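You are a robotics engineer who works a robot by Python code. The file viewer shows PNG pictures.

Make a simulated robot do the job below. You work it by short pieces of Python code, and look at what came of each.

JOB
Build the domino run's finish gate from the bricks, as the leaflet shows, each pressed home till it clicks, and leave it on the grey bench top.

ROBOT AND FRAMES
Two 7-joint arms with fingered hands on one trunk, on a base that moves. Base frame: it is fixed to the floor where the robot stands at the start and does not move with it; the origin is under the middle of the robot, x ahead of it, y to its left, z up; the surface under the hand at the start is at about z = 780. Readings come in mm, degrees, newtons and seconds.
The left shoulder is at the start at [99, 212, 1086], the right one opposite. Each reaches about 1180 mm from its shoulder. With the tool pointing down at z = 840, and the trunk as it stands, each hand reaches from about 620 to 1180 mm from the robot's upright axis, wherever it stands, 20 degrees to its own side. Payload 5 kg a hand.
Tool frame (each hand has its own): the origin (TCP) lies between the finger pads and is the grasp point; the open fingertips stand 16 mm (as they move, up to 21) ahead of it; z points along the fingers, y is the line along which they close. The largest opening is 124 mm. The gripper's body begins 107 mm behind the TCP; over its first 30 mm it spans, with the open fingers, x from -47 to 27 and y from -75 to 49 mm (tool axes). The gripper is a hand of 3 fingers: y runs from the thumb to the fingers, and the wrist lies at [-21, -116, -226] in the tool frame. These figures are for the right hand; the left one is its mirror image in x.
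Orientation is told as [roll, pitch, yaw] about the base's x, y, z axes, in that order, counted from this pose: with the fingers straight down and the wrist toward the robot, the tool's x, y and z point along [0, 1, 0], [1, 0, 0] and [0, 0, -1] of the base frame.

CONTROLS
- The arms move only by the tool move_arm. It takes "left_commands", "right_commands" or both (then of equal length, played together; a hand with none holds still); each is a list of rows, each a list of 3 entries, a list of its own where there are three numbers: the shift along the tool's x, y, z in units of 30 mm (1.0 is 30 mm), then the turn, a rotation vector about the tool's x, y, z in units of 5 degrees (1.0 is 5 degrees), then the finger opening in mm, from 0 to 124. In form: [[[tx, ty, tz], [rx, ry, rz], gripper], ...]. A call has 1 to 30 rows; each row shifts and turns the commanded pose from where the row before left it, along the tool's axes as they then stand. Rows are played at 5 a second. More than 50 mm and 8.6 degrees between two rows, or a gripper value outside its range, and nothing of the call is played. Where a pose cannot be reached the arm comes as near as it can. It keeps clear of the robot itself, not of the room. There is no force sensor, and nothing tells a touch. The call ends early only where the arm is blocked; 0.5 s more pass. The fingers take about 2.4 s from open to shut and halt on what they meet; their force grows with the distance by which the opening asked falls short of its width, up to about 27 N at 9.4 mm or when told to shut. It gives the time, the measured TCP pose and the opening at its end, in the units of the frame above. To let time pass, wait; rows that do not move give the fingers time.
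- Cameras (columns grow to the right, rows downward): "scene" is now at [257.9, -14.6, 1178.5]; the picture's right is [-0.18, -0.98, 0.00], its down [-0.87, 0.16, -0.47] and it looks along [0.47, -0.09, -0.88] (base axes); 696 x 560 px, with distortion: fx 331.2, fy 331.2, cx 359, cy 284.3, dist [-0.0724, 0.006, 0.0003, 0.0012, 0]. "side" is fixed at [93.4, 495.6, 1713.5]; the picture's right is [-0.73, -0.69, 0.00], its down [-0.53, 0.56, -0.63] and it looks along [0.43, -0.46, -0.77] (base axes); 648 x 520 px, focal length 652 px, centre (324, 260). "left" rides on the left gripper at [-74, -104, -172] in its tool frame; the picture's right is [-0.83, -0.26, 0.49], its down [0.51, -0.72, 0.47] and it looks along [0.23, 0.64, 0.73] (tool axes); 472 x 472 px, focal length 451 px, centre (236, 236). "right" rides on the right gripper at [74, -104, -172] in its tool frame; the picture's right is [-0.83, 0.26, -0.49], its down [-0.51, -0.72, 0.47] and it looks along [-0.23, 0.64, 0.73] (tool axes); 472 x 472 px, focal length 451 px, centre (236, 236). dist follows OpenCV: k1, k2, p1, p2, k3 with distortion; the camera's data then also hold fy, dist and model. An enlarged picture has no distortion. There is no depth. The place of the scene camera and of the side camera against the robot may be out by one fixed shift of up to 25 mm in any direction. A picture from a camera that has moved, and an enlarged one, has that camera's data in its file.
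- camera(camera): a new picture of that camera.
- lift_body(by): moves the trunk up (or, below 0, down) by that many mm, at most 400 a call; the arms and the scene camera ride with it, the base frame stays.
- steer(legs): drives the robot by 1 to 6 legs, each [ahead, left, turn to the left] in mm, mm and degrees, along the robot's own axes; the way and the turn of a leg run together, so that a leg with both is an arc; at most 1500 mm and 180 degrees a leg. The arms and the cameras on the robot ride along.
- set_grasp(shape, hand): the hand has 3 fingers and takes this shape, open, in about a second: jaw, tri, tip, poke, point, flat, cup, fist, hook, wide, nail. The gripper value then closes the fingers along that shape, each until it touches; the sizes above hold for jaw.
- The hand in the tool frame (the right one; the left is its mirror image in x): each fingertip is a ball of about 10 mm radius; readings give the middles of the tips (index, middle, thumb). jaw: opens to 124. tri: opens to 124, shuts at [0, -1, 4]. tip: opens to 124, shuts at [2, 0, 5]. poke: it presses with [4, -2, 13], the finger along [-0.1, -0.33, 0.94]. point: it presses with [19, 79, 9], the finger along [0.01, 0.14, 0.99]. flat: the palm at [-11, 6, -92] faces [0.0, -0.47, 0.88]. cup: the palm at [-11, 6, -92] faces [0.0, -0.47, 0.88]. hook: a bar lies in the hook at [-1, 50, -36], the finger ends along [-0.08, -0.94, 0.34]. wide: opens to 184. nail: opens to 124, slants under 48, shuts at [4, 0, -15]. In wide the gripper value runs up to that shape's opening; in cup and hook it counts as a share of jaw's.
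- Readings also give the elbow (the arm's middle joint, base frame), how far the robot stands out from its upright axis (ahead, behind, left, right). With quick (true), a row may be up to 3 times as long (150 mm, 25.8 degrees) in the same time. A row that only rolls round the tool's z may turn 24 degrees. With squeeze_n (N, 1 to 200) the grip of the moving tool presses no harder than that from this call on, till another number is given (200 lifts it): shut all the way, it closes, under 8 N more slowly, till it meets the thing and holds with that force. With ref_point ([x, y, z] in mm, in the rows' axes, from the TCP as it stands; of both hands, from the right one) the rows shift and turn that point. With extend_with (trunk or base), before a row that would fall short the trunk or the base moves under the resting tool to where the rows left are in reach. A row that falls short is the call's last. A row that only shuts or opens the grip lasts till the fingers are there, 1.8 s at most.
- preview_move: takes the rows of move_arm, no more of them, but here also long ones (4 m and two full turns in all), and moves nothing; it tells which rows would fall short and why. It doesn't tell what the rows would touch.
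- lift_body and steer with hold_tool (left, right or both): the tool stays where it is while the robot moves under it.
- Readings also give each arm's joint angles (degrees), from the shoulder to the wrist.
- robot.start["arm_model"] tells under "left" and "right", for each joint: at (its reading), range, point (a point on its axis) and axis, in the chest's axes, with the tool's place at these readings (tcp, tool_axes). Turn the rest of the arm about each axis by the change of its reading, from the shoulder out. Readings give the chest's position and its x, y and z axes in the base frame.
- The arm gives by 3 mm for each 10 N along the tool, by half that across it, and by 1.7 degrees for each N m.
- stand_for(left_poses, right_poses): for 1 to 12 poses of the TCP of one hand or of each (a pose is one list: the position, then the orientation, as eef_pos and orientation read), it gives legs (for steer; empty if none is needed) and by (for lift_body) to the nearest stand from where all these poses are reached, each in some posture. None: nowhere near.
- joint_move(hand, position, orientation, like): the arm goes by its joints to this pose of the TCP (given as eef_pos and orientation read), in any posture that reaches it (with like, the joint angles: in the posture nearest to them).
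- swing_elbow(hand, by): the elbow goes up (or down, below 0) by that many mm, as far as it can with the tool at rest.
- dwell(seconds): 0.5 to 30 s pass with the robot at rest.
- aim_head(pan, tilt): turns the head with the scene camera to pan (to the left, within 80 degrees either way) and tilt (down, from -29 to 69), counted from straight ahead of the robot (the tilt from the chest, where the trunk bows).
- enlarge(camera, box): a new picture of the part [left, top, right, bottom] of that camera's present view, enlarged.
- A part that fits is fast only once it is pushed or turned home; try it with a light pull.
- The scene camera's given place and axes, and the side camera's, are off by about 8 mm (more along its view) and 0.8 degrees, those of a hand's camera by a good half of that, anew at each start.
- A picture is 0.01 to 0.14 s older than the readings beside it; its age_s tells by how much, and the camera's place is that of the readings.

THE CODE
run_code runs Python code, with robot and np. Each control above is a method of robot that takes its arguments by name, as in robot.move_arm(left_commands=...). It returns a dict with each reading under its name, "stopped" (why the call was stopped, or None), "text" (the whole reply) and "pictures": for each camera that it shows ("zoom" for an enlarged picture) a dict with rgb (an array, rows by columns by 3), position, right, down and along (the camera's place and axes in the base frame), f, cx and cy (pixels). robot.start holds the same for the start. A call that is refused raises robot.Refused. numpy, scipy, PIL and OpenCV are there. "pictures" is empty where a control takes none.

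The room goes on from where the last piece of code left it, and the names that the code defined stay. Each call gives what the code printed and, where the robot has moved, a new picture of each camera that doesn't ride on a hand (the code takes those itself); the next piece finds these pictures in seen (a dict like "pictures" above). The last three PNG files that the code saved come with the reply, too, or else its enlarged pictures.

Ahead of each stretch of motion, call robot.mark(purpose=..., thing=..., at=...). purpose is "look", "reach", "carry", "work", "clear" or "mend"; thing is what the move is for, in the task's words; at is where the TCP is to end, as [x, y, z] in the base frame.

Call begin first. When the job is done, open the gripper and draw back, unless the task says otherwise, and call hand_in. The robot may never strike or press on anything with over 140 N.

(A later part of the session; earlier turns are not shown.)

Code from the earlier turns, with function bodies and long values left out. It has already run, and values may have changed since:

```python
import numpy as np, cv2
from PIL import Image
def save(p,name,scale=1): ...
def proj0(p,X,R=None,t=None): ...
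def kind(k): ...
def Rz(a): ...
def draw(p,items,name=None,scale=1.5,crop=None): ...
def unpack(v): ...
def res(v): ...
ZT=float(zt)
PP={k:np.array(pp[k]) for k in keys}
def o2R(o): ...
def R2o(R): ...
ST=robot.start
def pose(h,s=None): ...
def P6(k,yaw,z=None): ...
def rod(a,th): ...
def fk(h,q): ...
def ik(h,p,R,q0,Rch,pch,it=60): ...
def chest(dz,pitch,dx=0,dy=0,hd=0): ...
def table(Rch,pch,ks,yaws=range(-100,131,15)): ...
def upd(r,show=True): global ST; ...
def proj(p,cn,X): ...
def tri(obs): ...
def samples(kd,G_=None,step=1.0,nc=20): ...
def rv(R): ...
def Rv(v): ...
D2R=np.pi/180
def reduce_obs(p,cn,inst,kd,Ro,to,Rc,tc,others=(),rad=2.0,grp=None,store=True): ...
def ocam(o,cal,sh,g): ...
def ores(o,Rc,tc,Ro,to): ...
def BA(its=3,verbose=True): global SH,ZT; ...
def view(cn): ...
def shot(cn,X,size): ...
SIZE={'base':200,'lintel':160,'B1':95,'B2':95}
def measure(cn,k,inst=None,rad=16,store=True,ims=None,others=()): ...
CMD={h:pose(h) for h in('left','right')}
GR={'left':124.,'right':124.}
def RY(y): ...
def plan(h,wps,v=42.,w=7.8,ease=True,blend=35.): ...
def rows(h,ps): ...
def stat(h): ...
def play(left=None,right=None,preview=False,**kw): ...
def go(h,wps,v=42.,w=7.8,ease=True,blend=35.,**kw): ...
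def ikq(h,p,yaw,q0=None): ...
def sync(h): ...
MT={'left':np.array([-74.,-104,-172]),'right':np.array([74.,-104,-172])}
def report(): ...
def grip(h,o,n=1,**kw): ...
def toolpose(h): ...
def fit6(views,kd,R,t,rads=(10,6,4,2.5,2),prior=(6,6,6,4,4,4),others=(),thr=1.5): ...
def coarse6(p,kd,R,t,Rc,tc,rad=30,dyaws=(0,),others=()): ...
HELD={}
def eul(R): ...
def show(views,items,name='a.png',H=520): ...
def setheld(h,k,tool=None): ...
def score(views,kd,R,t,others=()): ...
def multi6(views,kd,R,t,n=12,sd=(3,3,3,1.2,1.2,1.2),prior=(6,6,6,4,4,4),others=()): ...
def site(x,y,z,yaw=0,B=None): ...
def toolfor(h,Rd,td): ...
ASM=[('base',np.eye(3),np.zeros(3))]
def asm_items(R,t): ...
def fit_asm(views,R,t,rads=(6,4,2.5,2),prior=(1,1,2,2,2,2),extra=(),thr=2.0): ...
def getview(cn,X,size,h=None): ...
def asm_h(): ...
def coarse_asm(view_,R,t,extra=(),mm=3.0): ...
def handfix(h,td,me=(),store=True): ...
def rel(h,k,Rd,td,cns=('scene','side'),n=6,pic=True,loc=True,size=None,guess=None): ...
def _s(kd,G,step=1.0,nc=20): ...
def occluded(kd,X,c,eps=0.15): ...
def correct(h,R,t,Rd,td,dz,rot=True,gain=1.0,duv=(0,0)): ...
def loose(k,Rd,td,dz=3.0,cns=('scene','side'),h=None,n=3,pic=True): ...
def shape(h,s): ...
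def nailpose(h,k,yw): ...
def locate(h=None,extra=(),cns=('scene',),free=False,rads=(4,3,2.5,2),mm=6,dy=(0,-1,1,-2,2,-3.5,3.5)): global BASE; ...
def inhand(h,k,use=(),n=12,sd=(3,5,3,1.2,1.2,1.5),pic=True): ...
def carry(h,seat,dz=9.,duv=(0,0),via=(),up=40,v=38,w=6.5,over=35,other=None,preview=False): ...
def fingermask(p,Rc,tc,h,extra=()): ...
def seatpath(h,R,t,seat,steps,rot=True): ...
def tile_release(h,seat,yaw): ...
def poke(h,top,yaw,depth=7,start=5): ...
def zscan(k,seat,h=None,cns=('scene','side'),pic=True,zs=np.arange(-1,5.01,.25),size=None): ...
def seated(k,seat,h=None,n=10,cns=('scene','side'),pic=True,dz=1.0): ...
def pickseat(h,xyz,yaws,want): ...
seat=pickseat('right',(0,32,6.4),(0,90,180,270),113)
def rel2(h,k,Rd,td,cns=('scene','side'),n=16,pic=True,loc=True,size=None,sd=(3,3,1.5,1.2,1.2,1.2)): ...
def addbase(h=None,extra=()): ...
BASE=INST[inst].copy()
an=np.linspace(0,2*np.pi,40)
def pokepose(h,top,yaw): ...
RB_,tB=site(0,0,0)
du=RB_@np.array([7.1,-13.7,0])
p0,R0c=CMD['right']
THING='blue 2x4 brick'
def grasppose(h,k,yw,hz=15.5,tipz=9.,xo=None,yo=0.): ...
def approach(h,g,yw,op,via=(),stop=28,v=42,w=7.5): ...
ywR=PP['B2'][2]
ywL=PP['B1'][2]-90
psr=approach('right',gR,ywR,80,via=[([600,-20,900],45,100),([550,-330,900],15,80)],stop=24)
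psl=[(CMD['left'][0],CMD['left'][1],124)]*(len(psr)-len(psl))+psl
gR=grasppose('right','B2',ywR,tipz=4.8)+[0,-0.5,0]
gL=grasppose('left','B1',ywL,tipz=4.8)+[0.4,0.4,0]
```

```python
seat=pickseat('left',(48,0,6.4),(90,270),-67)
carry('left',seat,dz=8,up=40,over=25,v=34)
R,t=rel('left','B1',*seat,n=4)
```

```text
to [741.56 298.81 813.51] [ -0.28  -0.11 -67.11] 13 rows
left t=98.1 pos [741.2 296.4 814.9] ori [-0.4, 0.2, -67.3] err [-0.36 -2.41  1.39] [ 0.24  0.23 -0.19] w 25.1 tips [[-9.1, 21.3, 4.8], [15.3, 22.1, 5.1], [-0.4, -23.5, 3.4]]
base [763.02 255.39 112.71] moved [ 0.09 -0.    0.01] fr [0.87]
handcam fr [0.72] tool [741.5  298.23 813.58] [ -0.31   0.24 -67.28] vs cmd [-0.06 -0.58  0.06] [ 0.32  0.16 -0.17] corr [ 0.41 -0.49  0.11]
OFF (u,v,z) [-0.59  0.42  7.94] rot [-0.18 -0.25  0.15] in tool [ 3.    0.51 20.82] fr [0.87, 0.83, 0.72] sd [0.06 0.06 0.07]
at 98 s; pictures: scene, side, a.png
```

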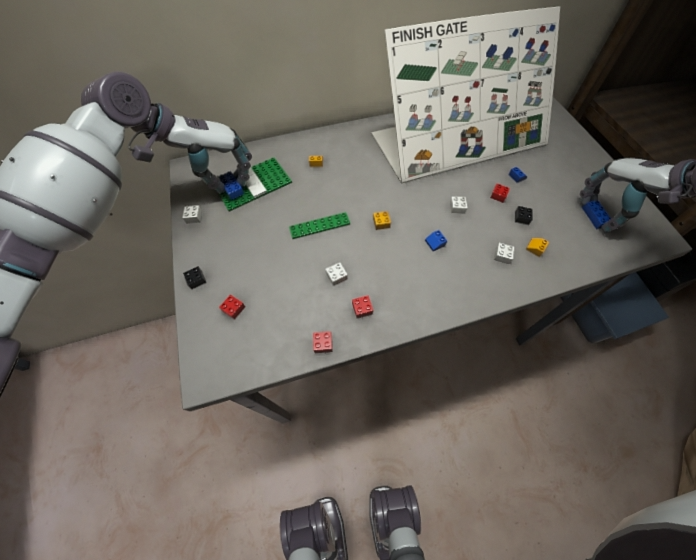

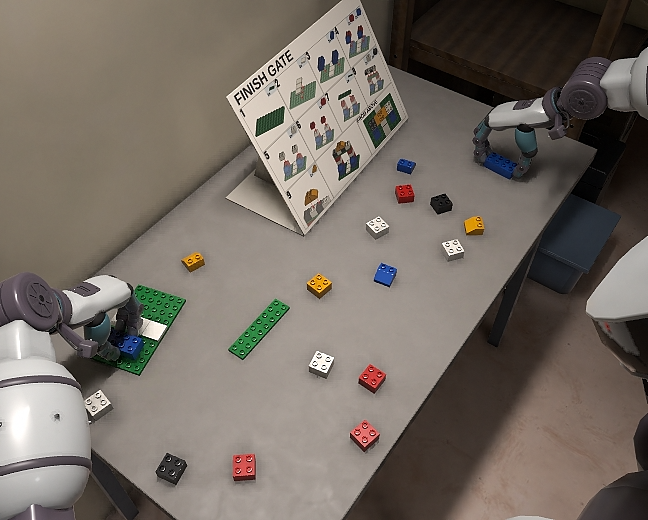

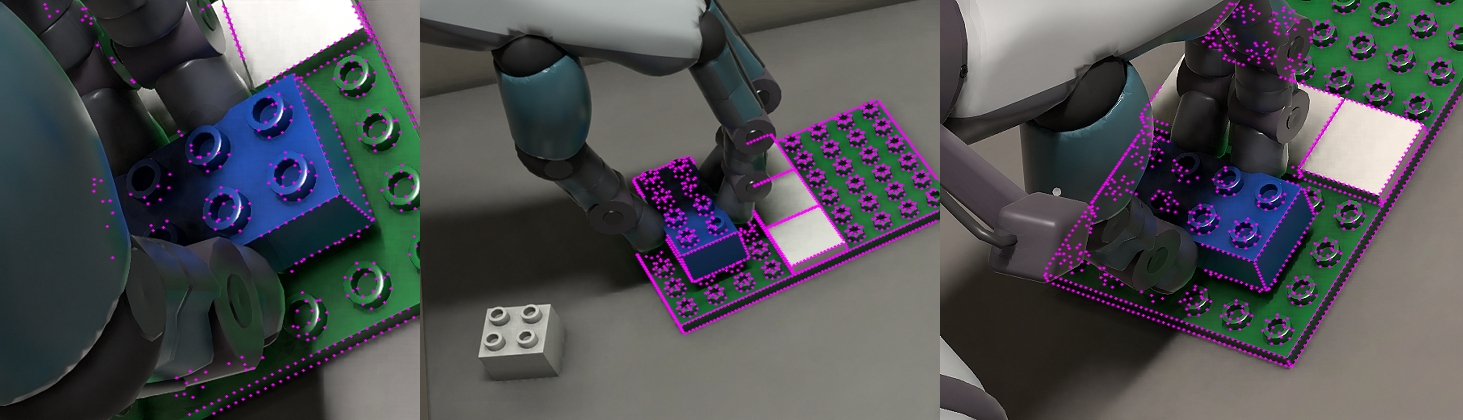

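```python
robot.mark(purpose='work',thing=THING,at=(CMD['left'][0]-[0,0,8]).round(1).tolist())
play(left=seatpath('left',R,t,seat,[(0,0,z) for z in(6,4.5,3,1,-2,-5,-8,-8)]))
e,er=seated('B1',seat,'left')
```

```text
left t=99.9 pos [742.  298.6 809.4] ori [-0.3, -0.5, -67.4] err [ 0.25 -1.03 11.81] [-0.07 -0.21 -0.14] w 27.3 tips [[-8.9, 20.6, 4.3], [15.0, 21.8, 4.3], [-1.1, -23.6, 2.3]]
base [762.91 255.38 112.72] moved [-0.11 -0.01  0.  ] fr [0.87]
handcam fr [0.71] tool [742.92 299.65 808.28] [ -0.33  -0.44 -67.33] vs cmd [ 1.17  0.01 10.69] [-0.02 -0.16 -0.07] corr [ 0.24  0.37 -0.16]
SEAT B1 off [0.02 0.18 2.01] rot [ 4.19 -0.32 -0.2 ] fr [0.43, 0.44, 0.46]
at 100 s; pictures: scene, side, a.png
```

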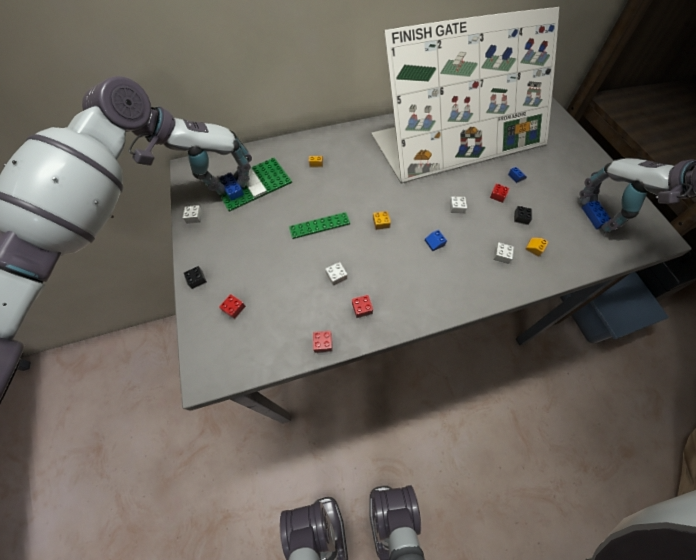

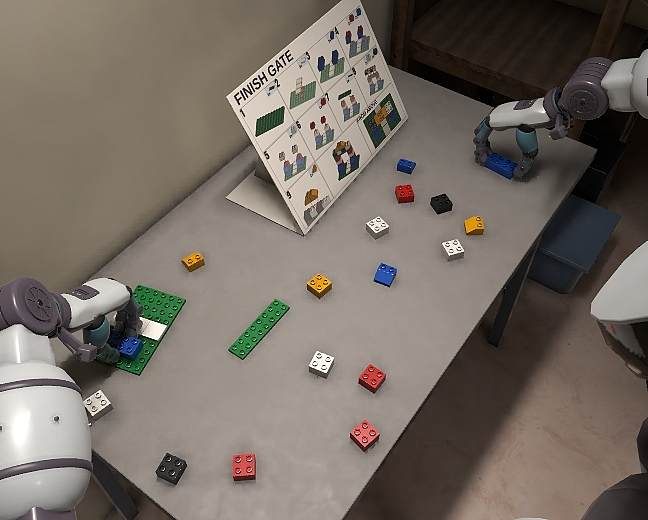

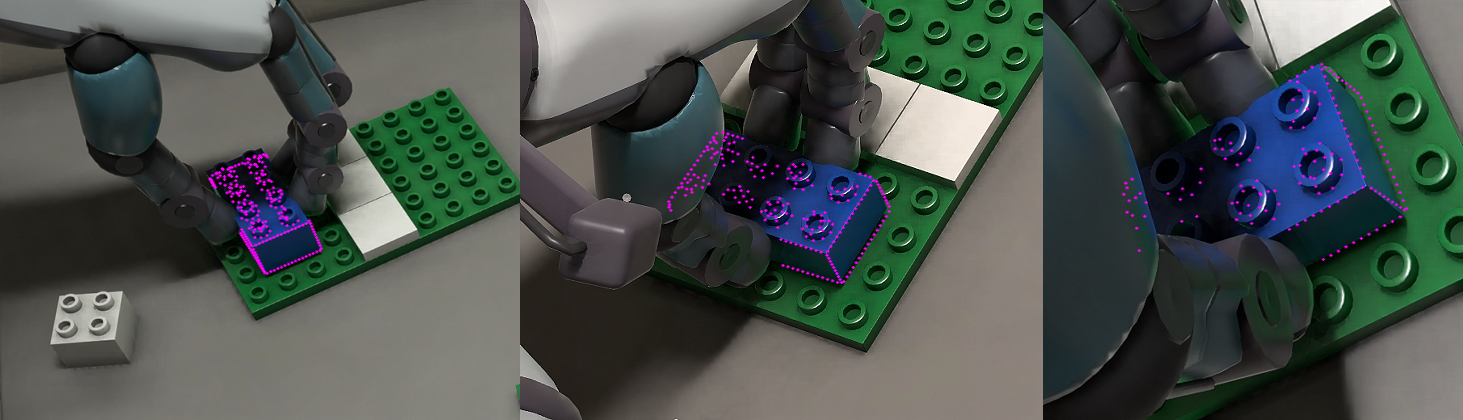

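```python
R,t=rel('left','B1',*seat,n=10,loc=False)
RB_,tB=site(0,0,0); V=[getview(cn,t+[0,0,10],80,'left') for cn in('scene','side','left')]
Image.fromarray(np.hstack([cv2.resize((255*(v[0]['rgb']/255.)**.6).astype(np.uint8),(int(520*v[0]['rgb'].shape[1]/v[0]['rgb'].shape[0]),520)) for v in V])).save('b.png')
```

```text
handcam fr [0.72] tool [742.92 299.65 808.27] [ -0.33  -0.44 -67.33] vs cmd [ 1.18  0.01 10.69] [-0.03 -0.16 -0.07] corr [ 0.24  0.37 -0.17]
OFF (u,v,z) [ 0.23 -1.39  4.04] rot [ 0.02 -0.11  0.23] in tool [ 2.84  0.18 19.43] fr [0.87, 0.88, 0.73] sd [0.06 0.06 0.07]
at 100 s; pictures: a.png, b.png
```

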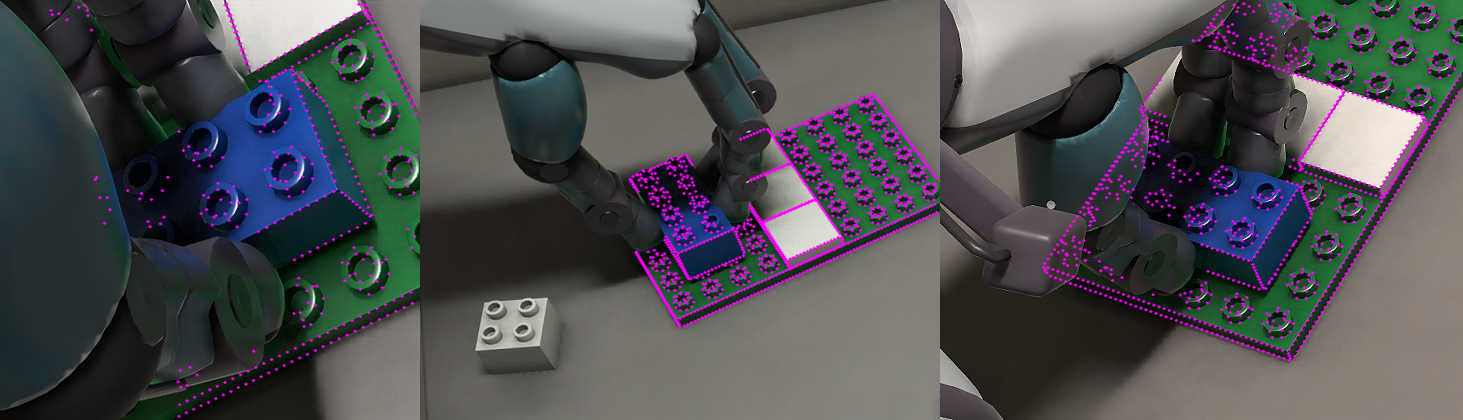

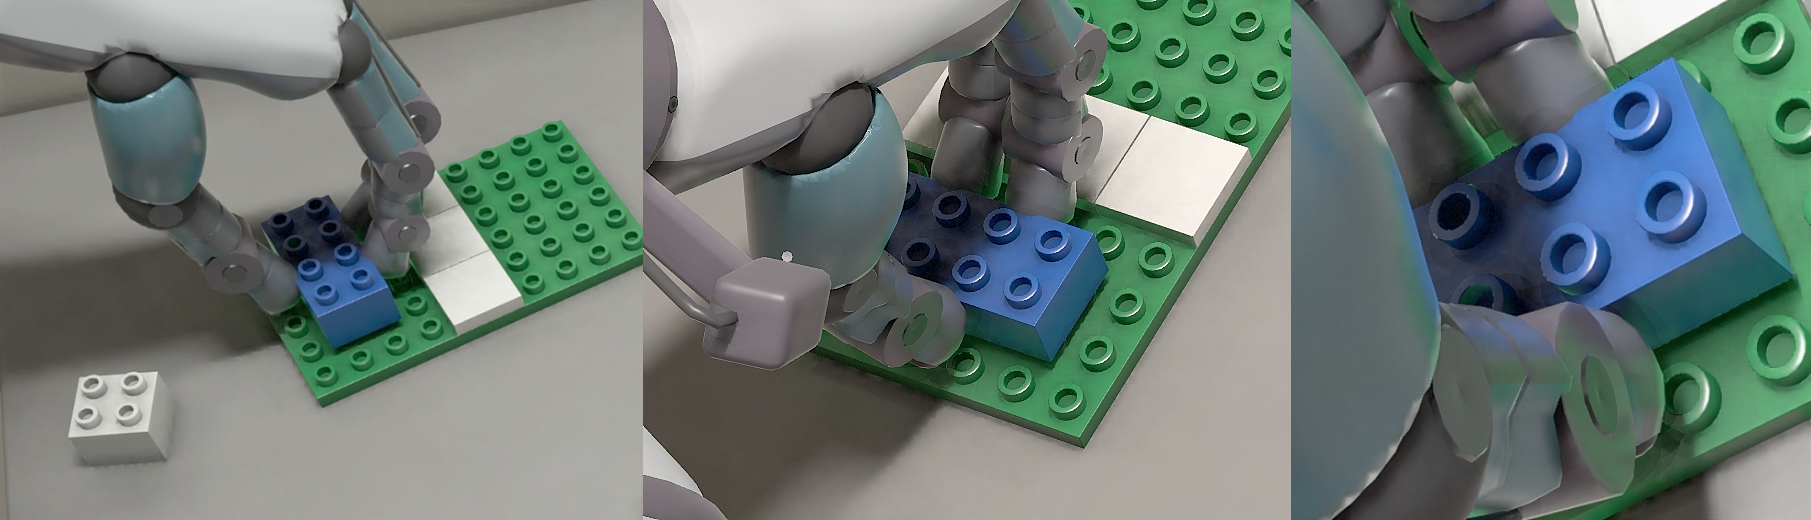

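```python
robot.mark(purpose='mend',thing=THING,at=(CMD['left'][0]+[0,0,8]).round(1).tolist())
p0,R0c=CMD['left']
play(left=[(p0+[0,0,d],R0c,0) for d in(4,8,11,12.3,12.3)])
R,t=rel('left','B1',*seat,n=5,pic=False)
```

```text
left t=101.1 pos [742.3 298.  811. ] ori [-0.7, -0.3, -67.4] err [ 0.55 -1.63  1.11] [-0.04  0.24 -0.14] w 26.6 tips [[-8.9, 20.6, 4.3], [15.1, 22.2, 5.1], [0.2, -24.7, 3.4]]
base [762.74 255.5  112.77] moved [-0.17  0.13  0.06] fr [0.87]
handcam fr [0.73] tool [742.48 299.7  810.27] [ -0.52  -0.19 -67.28] vs cmd [0.73 0.07 0.39] [ 0.13  0.12 -0.02] corr [-0.34  0.83  0.51]
OFF (u,v,z) [ 0.35 -1.13  5.08] rot [ 0.34 -0.39  0.22] in tool [ 2.89  0.17 20.37] fr [0.87, 0.88, 0.75] sd [0.06 0.06 0.07]
at 101 s; pictures: scene, side, 440_zoom.png, 441_zoom.png, 443_zoom.png
```

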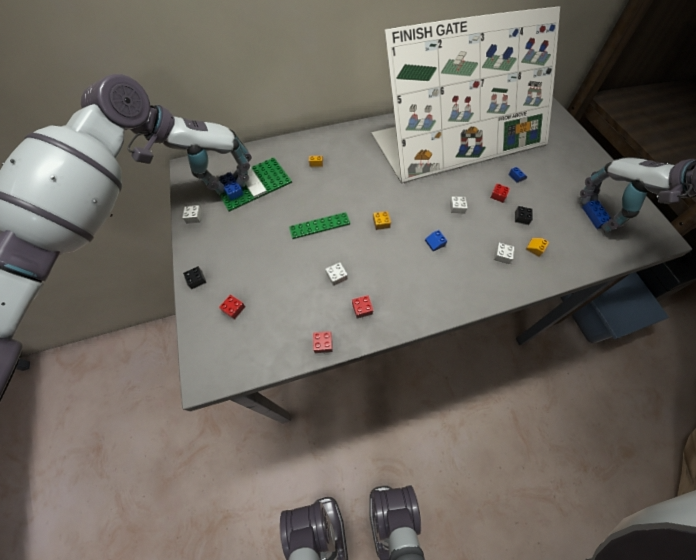

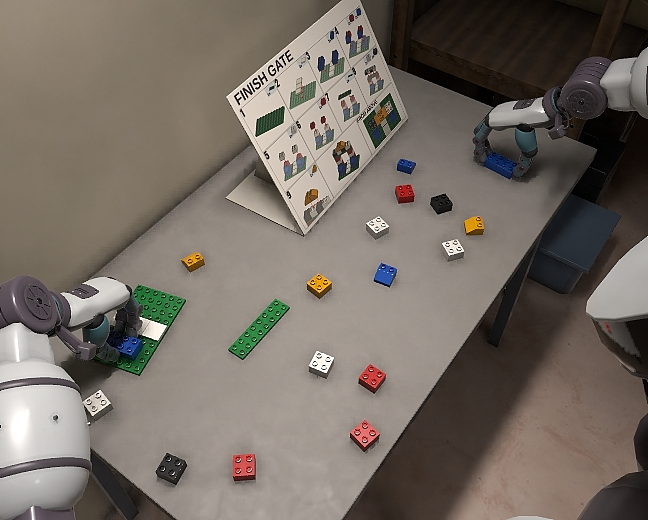

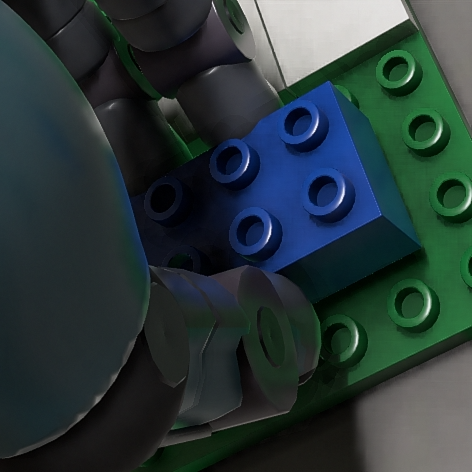

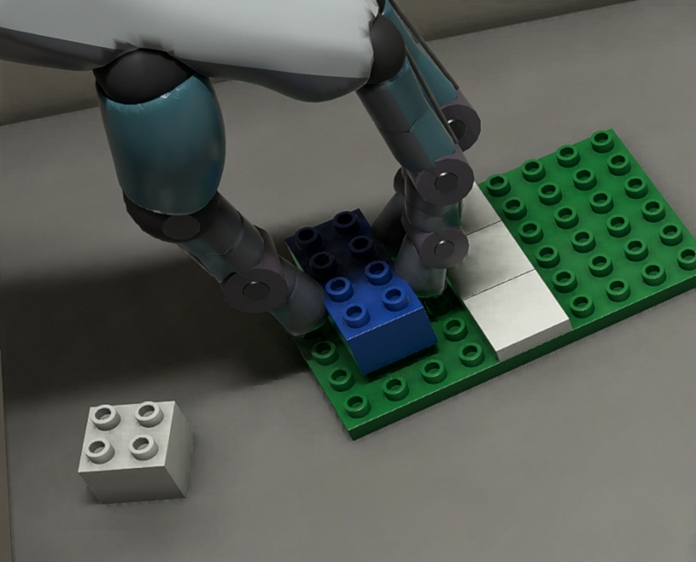

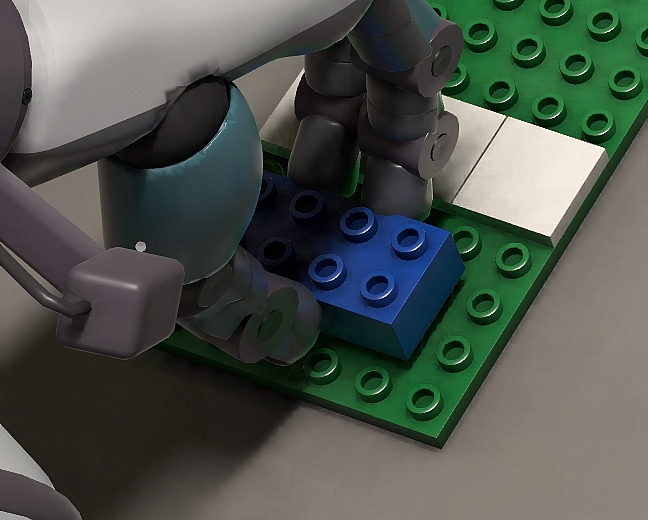

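```python
robot.mark(purpose='carry',thing=THING,at=(CMD['left'][0]-[0,0,5]).round(1).tolist())
play(left=seatpath('left',R,t,seat,[(0,0,z) for z in(5,4.4,3.4,2.4)],rot='yaw'))
R,t=rel('left','B1',*seat,n=4,pic=False); save(np.zeros((8,8,3),np.uint8),'a.png')
```

```text
left t=102.0 pos [742.3 298.5 809.8] ori [-0.7, -0.3, -67.4] err [ 1.46 -0.38  2.6 ] [-0.04  0.24  0.07] w 26.6 tips [[-8.9, 20.6, 4.3], [15.0, 21.6, 4.3], [0.2, -24.7, 3.4]]
base [762.65 255.44 112.92] moved [-0.09 -0.06  0.15] fr [0.87]
handcam fr [0.72] tool [741.5  298.74 808.43] [ -0.57  -0.24 -67.28] vs cmd [ 0.66 -0.14  1.23] [0.07 0.14 0.19] corr [ 0.51 -1.49  0.03]
OFF (u,v,z) [-0.04 -0.07  3.49] rot [ 0.02 -0.41  0.01] in tool [ 2.89  0.06 20.12] fr [0.83, 0.84, 0.73] sd [0.06 0.06 0.08]
at 102 s; pictures: scene, side, a.png
```

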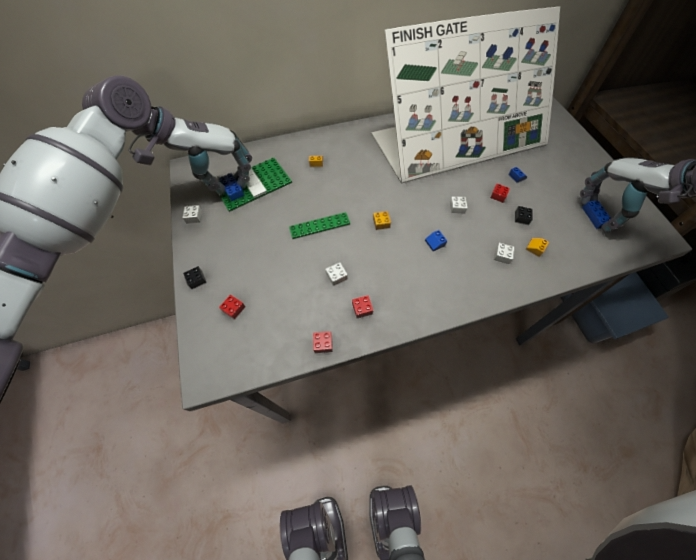

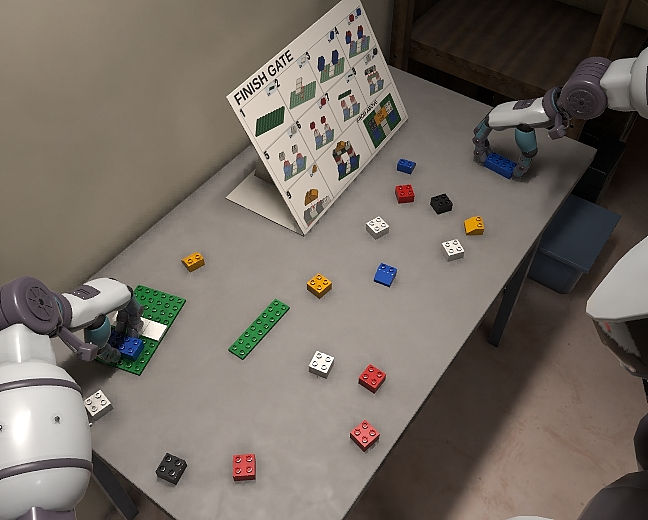

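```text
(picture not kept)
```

```python
def push(h,depth,step=3.,hold=1):
    p0,R0c=CMD[h]; n=int(np.ceil(depth/step))
    robot.mark(purpose='work',thing=THING,at=(p0-[0,0,2.5]).round(1).tolist())
    play(**{h:[(p0-[0,0,depth*(i+1)/n],R0c,GR[h]) for i in range(n)]+[(p0-[0,0,depth],R0c,GR[h])]*hold})
push('left',16)
R,t=rel('left','B1',*seat,n=8)
```

```text
left t=103.4 pos [741.7 296.5 806.2] ori [-0.3, -0.3, -67.3] err [ 0.86 -2.38 15.  ] [ 0.12 -0.13  0.17] w 27.1 tips [[-8.9, 20.6, 4.3], [15.0, 21.6, 4.3], [0.2, -24.7, 3.4]]
base [762.29 255.27 112.93] moved [-0.36 -0.17  0.  ] fr [0.87]
handcam fr [0.73] tool [740.99 298.4  805.43] [ -0.2   -0.22 -67.18] vs cmd [ 0.15 -0.48 14.23] [ 0.23 -0.19  0.29] corr [-1.23  1.6   0.22]
OFF (u,v,z) [ 0.03 -0.09  1.35] rot [-0.1  -0.3   0.02] in tool [ 2.97 -0.09 19.27] fr [0.89, 0.83, 0.73] sd [0.06 0.06 0.07]
at 103 s; pictures: scene, side, a.png
```

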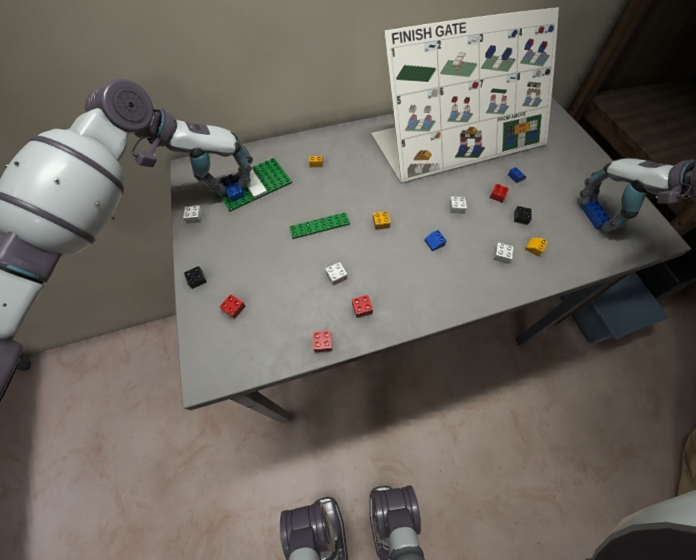

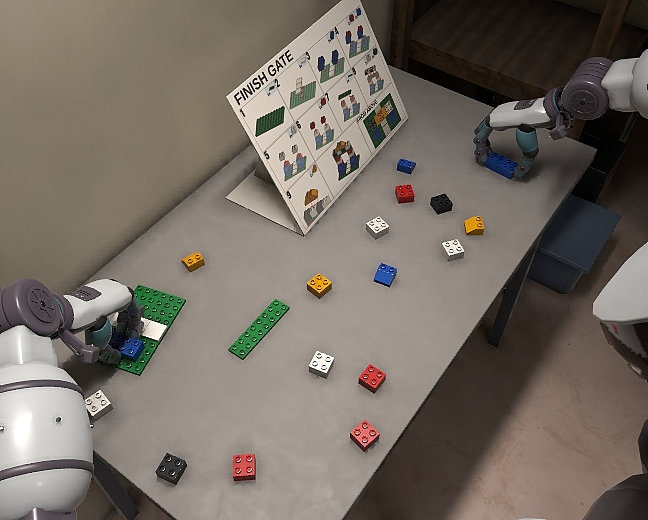

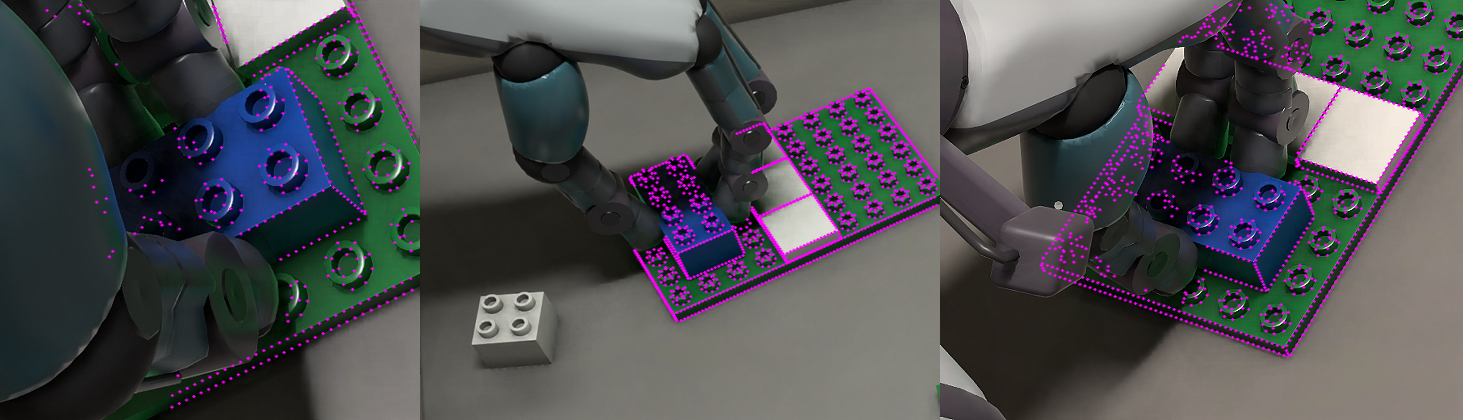

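```python
def release(h,unload,op):
    p0,R0c=CMD[h]; n=int(np.ceil(unload/7))
    play(**{h:[(p0+[0,0,unload*(i+1)/n],R0c,GR[h]) for i in range(n)]+[(p0+[0,0,unload],R0c,op)]})
def toppose(h,top,yaw): return top+[0,0,4.15+10.5+4.7]-RY(yaw)@np.array([2.0 if h=='left' else -2.0,0,0])
def toppress(h,top,yaw,depth,op=0,rise=True):
    pp=toppose(h,top,yaw); R=RY(yaw); p0,R0c=CMD[h]; ps=[]
    robot.mark(purpose='work',thing=THING,at=pp.round(1).tolist())
    if rise:
        ps=[(p0+[0,0,7],R0c,GR[h]),(np.r_[p0[:2],(p0[2]+pp[2])/2+9],R0c,GR[h]),(pp+[0,0,8],R,GR[h]),(pp+[0,0,8],R,op)]
    n=int(np.ceil((depth+2)/4)); ps+=[(pp+[0,0,4],R,op)]+[(pp+[0,0,d],R,op) for d in np.linspace(2,-depth,n+1)[1:]]+[(pp-[0,0,depth],R,op)]
    play(**{h:ps})
top=site(48,0,6.4+19.2)[1]; yb=BASE[2]-180
release('left',14.5,38)
toppress('left',top,yb,18)
HELD['left']=None
def check(k,seat,h=None,dz=0.5,n=6,pic=True,cns=('scene','side'),usehand=True):
    RB_,tB=site(0,0,0); kd=kind(k); R,t=RB_@seat[0],tB+RB_@seat[1]; locate(h,[(kd,R,t)]); RB_,tB=site(0,0,0); R,t=RB_@seat[0],tB+RB_@seat[1]
    items=[x for x,a in zip(asm_items(RB_,tB),ASM) if a[0]!=k]; size=SIZE.get(k,65)
    V=[getview(cn,t+[0,0,8],size,h) for cn in cns]
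    if h and usehand:
        dR,dt,w=handfix(h,seat[1],[(kd,R,t)]); v=getview(h,t+[0,0,8],size,h)
        if v is not None: V.append((v[0],dR@v[1],dR@v[2]+dt))
    R2,t2,info=multi6(V,kd,R,t+[0,0,dz],n=n,others=items,sd=(1.5,1.5,.5,.5,.5,1.3))
    e=RB_.T@(t2-t); er=rv(RB_.T@R2@seat[0].T)/D2R; print('SEAT',k,'off',e,'rot',er,'fr',info['fr'])
    if pic: show(V,[(kd,R2,t2)],H=400)
    return e,er
check('B1',seat,'left')
```

```text
left t=105.3 pos [741.6 296.8 806.1] ori [-0.6, -0.3, -67.3] err [ 0.76 -2.08  0.4 ] [0.   0.14 0.17] w 37.9 tips [[-9.7, 27.0, 5.8], [15.3, 26.7, 4.5], [0.4, -29.6, 3.0]]
left t=109.8 pos [741.4 293.9 824.6] ori [-0.2, -0.9, -67.4] err [-0.35 -4.8  19.25] [-0.91 -0.16 -0.33] w 0.2 tips [[-4.2, 4.7, 4.1], [14.5, 2.3, 2.7], [1.5, -7.2, 2.3]]
base [762.63 255.38 112.91] moved [ 0.34  0.11 -0.02] fr [0.86]
handcam fr [0.73] tool [741.73 295.37 824.38] [ -0.1   -0.72 -67.34] vs cmd [-0.02 -3.33 19.04] [-0.7  -0.19 -0.27] corr [-0.04  1.8   1.65]
SEAT B1 off [-0.02 -0.11  0.6 ] rot [-0.15 -2.91 -0.  ] fr [0.85, 0.86, 0.86]
at 110 s; pictures: scene, side, a.png
```

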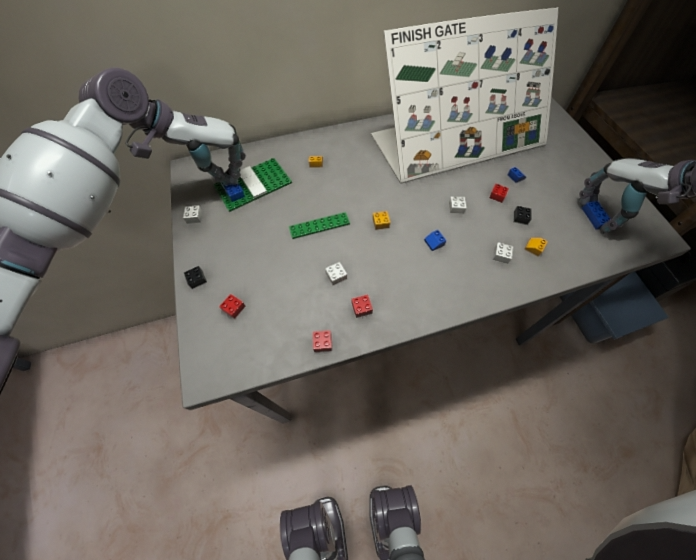

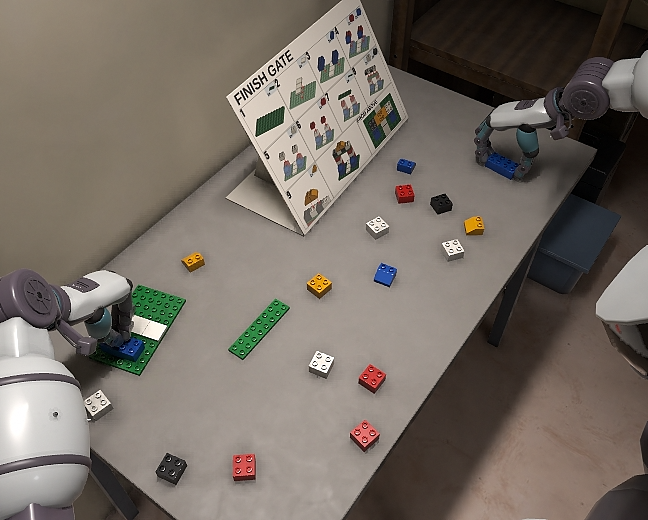

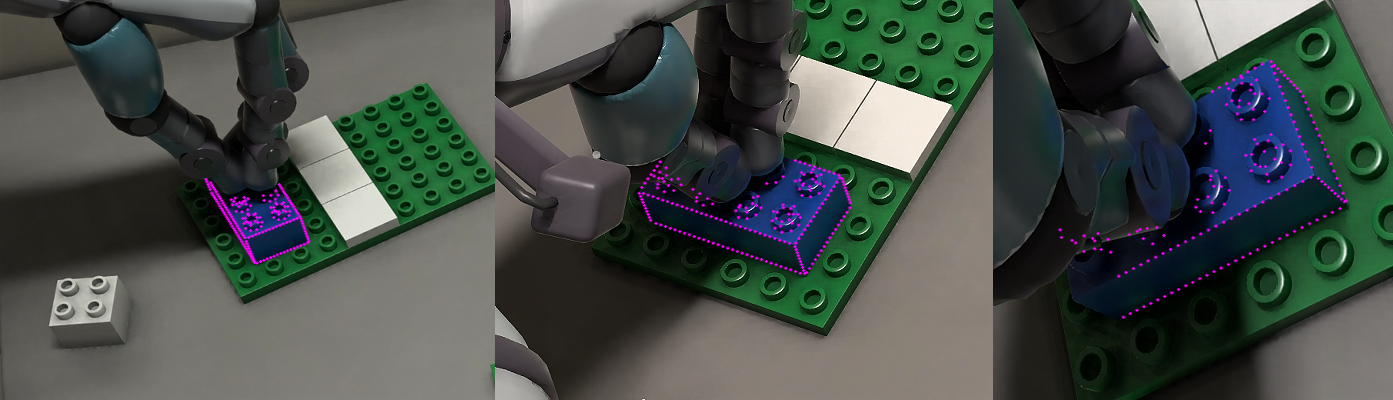

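```python
def repress(h,duv,unload,depth,clear=4):
    RB_,tB=site(0,0,0); p0,R0c=CMD[h]; du=RB_@np.array([*duv,0]); g=GR[h]
    robot.mark(purpose='work',thing=THING,at=(p0+du+[0,0,unload]).round(1).tolist())
    n=int(np.ceil(unload/7)); m=int(np.ceil(depth/4.5)); top=p0+[0,0,unload]
    ps=[(p0+[0,0,unload*(i+1)/n],R0c,g) for i in range(n)]+[(top+[0,0,clear]+du*.3,R0c,g),(top+[0,0,clear]+du,R0c,g),(top+du,R0c,g)]
    ps+=[(top+du-[0,0,depth*(i+1)/m],R0c,g) for i in range(m)]+[(top+du-[0,0,depth],R0c,g)]
    play(**{h:ps})
repress('left',(9,0),19,17)
check('B1',seat,'left')
```

```text
left t=112.2 pos [739.9 305.6 821.3] ori [0.2, -0.4, -67.2] err [ 1.65 -1.39 13.95] [-0.29 -0.34 -0.12] w 0.2 tips [[-6.0, 3.3, 4.2], [15.2, -0.3, 1.9], [1.9, -8.2, 3.5]]
base [762.48 255.32 112.9 ] moved [-0.15 -0.05 -0.01] fr [0.87]
handcam fr [0.7] tool [739.42 306.67 820.63] [  0.27  -0.32 -67.15] vs cmd [ 1.17 -0.32 13.28] [-0.19 -0.37 -0.08] corr [-0.51  0.32 -1.2 ]
SEAT B1 off [-0.03 -0.06  0.21] rot [-0.16  0.37  0.01] fr [0.73, 0.91, 0.9]
at 112 s; pictures: scene, side, a.png
```

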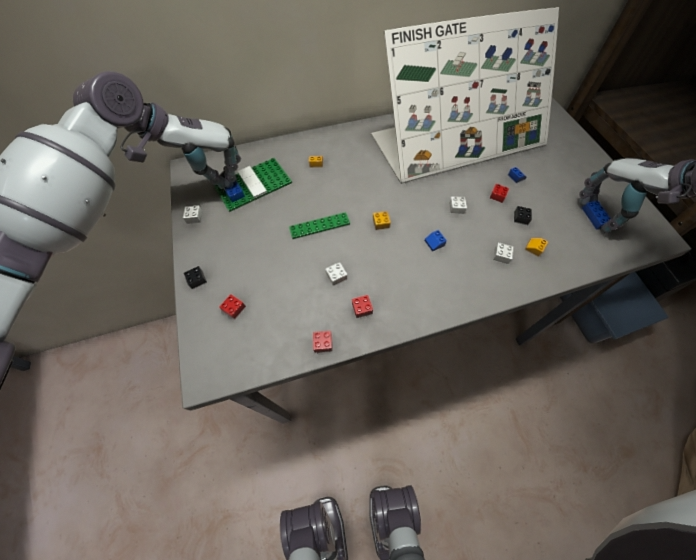

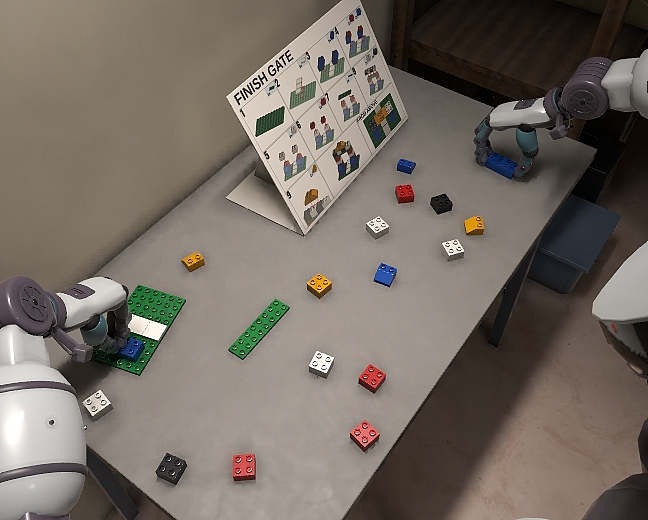

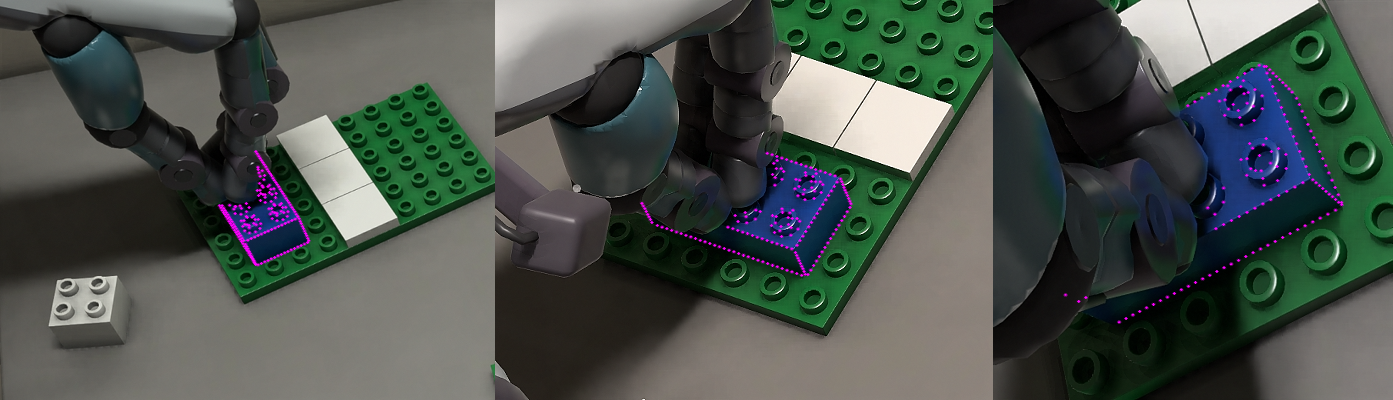

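```python
push('left',8,step=4)
check('B1',seat,'left',n=8,dz=0.2)
```

```text
left t=113.1 pos [740.9 305.7 821.9] ori [0.3, -0.5, -67.2] err [ 2.65 -1.29 22.55] [-0.34 -0.47 -0.12] w 0.2 tips [[-6.0, 3.3, 4.2], [15.1, -0.4, 1.4], [1.9, -8.2, 3.5]]
base [762.51 255.27 112.92] moved [ 0.03 -0.05  0.02] fr [0.87]
handcam fr [0.71] tool [739.99 305.86 820.08] [  0.39  -0.48 -67.13] vs cmd [ 1.75 -1.13 20.73] [-0.29 -0.54 -0.05] corr [-0.98 -0.05 -0.19]
SEAT B1 off [-0.   -0.08  0.14] rot [-0.18  0.03 -0.  ] fr [0.75, 0.93, 0.9]
at 113 s; pictures: scene, side, a.png
```

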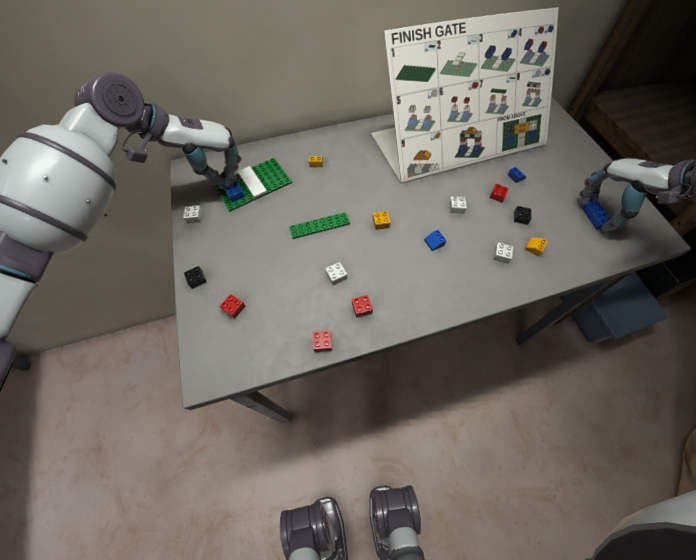

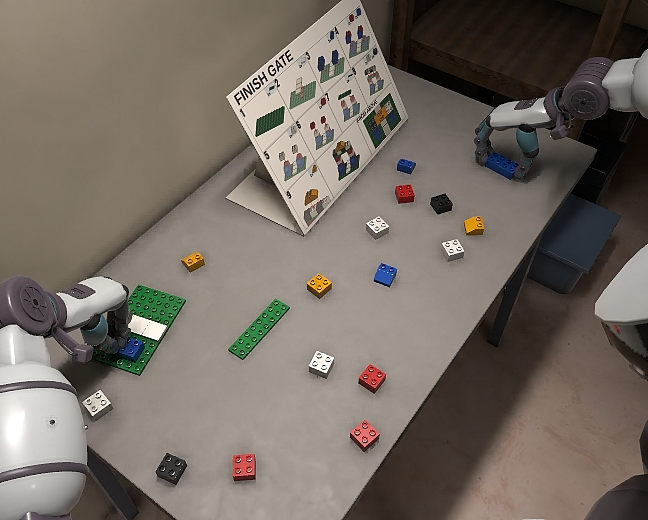

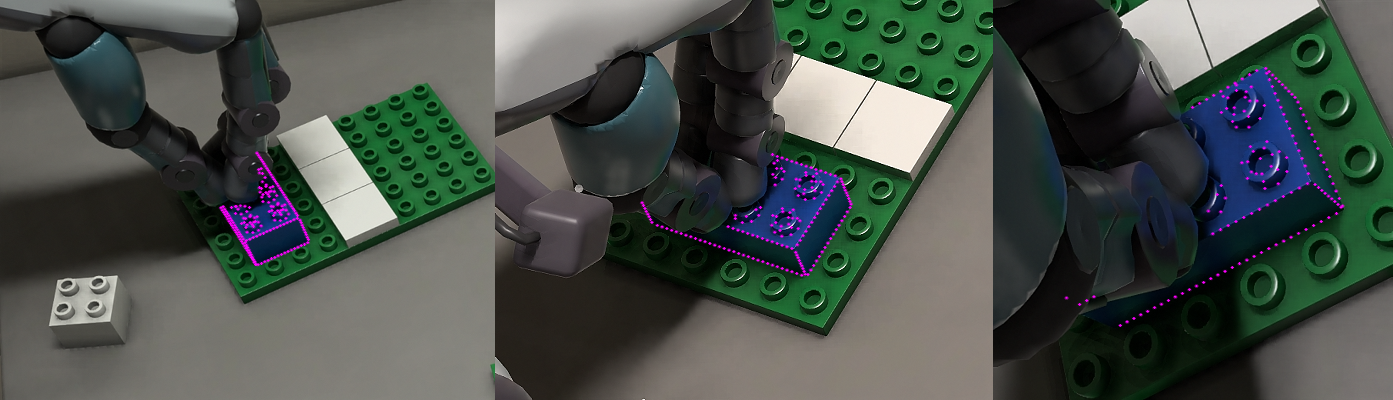

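```python
ASM.append(('B1',*seat))
tp,tR=toolpose('right'); T=np.array(ST['right_fingertips'])@tR.T+tp; ims=[]; print(ST['right_fingertips'])
for cn in('side','right'):
    z,Rc,tc=getview(cn,tp-[0,0,8],110); ims.append(cv2.resize(draw(dict(z,rgb=(255*(z['rgb']/255.)**.6).astype(np.uint8)),[proj0(z,t_+10*(np.outer(np.cos(an),Rc[:,0])+np.outer(np.sin(an),Rc[:,1])),Rc,tc) for t_ in T],scale=1.5),(int(700*z['rgb'].shape[1]/z['rgb'].shape[0]),700)))
Image.fromarray(np.hstack(ims)).save('a.png')
Rch=np.array(ST['chest axes']).T; pch=np.array(ST['chest position'])
def camclear(h,p,R,q0=None):
    q,ok,mg,el=ik(h,np.array(p,float),R,ST[h+'_joint angles'] if q0 is None else q0,Rch,pch); pts=fk(h,q)[2]@Rch.T+pch
    c=np.array(p)+R@MT[h]; a,b=pts[3],pts[5]; s=np.clip((c-a)@(b-a)/((b-a)@(b-a)),0,1)
    return q.round(0),bool(ok),round(mg),round(np.linalg.norm(c-a-s*(b-a))),el.round(0)
print('was',camclear('right',[731,242,787],o2R([15.2,1.4,111.4]),[93.8,-1.5,-54.3,33.6,84.7,-96,-76.5]))
for h,u,yw in(('right',-48,113),('right',-48,-67),('right',48,-67),('right',-48,23),('left',48,113),('left',48,23)):
    print(h,u,yw,camclear(h,site(u,0,45)[1],RY(yw)))
for k,yws in(('r1',(-132.5,-42.5,47.5)),('r2',(-84,6)),('r3',(-95,-5)),('bs1',(16,-164)),('w2',(-72,18)),('w1',(-94,-4)),('k1',(-70,20)),('lintel',(8,))):
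    for yw in yws: print(k,yw,camclear('left',np.r_[PP[k][:2],ZT+20],RY(yw)))
```

```text
[[8.2, 34.2, 5.2], [-16.0, 33.8, 4.2], [1.3, -44.1, 4.0]]
was (array([101.,   0., -82.,  31., 112., -88., -79.]), True, 23, 52, array([ 458.,  -27., 1093.]))
right -48 113 (array([100.,   9., -75.,  43., 106., -81., -85.]), True, 32, 66, array([ 459.,  -97., 1095.]))
right -48 -67 (array([ 115.,    1., -110.,   62.,   68.,  -94.,  131.]), True, 21, 110, array([ 477.,  -35., 1191.]))
right 48 -67 (array([ 115.,   -7., -111.,   58.,   72.,  -97.,  135.]), True, 16, 110, array([ 468.,   34., 1190.]))
right -48 23 (array([ 86.,  20., -63.,  83.,  39., -67.,  33.]), True, 43, 110, array([ 399., -190.,  997.]))
left 48 113 (array([ 134.,   31., -130.,   75.,   96.,  -99., -172.]), False, 0, 229, array([ 409.,  609., 1274.]))
left 48 23 (array([ 81.,  34., -61.,  98.,  25., -89.,  73.]), True, 26, 110, array([341., 606., 995.]))
r1 -132.5 (array([ 86.,  52., -76., 111., 105., -78., -81.]), True, 33, 69, array([ 276.,  722., 1069.]))
r1 -42.5 (array([ 49.,  57., -43., 134.,  45., -63.,  18.]), True, 10, 110, array([123., 754., 979.]))
r1 47.5 (array([  24.,  -10.,  -16.,  133.,  -44., -105.,   39.]), True, 10, 110, array([  2., 273., 758.]))
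r2 -84 (array([ 72.,  33., -69., 124.,  58., -67.,  -6.]), True, 20, 109, array([301., 597., 938.]))
r2 6 (array([  26.,   -7.,  -42.,  129.,  -33., -102.,   31.]), True, 13, 110, array([  8., 284., 756.]))
r3 -95 (array([ 67.,  43., -64., 131.,  67., -67., -21.]), True, 13, 104, array([243., 669., 951.]))
r3 -5 (array([  24.,   10.,  -41.,  142.,  -18., -102.,   30.]), True, 2, 110, array([ -9., 423., 753.]))
bs1 16 (array([  76.,   -3.,  -76.,   96.,   10., -111.,   90.]), True, 4, 110, array([362., 301., 921.]))
bs1 -164 (array([103.,  -5., -95.,  63., 115., -85., -99.]), True, 18, 70, array([ 457.,  289., 1106.]))
w2 -72 (array([ 71.,  35., -63., 119.,  57., -66.,  -2.]), True, 25, 110, array([293., 613., 944.]))
w2 18 (array([  33.,   -8.,  -35.,  123.,  -33., -104.,   37.]), True, 11, 110, array([ 67., 278., 762.]))
w1 -94 (array([ 84.,  45., -61.,  78., 101., -75., -71.]), True, 40, 72, array([ 311.,  678., 1044.]))
w1 -4 (array([ 65.,  46., -45., 106.,  34., -71.,  40.]), True, 38, 110, array([230., 691., 965.]))
k1 -70 (array([ 57.,  59., -42., 114.,  81., -62., -32.]), True, 30, 101, array([ 155.,  761., 1010.]))
k1 20 (array([ 61.,  54., -55., 130.,  21., -92.,  80.]), True, 14, 110, array([183., 733., 985.]))
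lintel 8 (array([ 80.,  25., -72., 110.,  21., -95.,  79.]), True, 20, 110, array([359., 538., 964.]))
at 113 s; pictures: a.png
```

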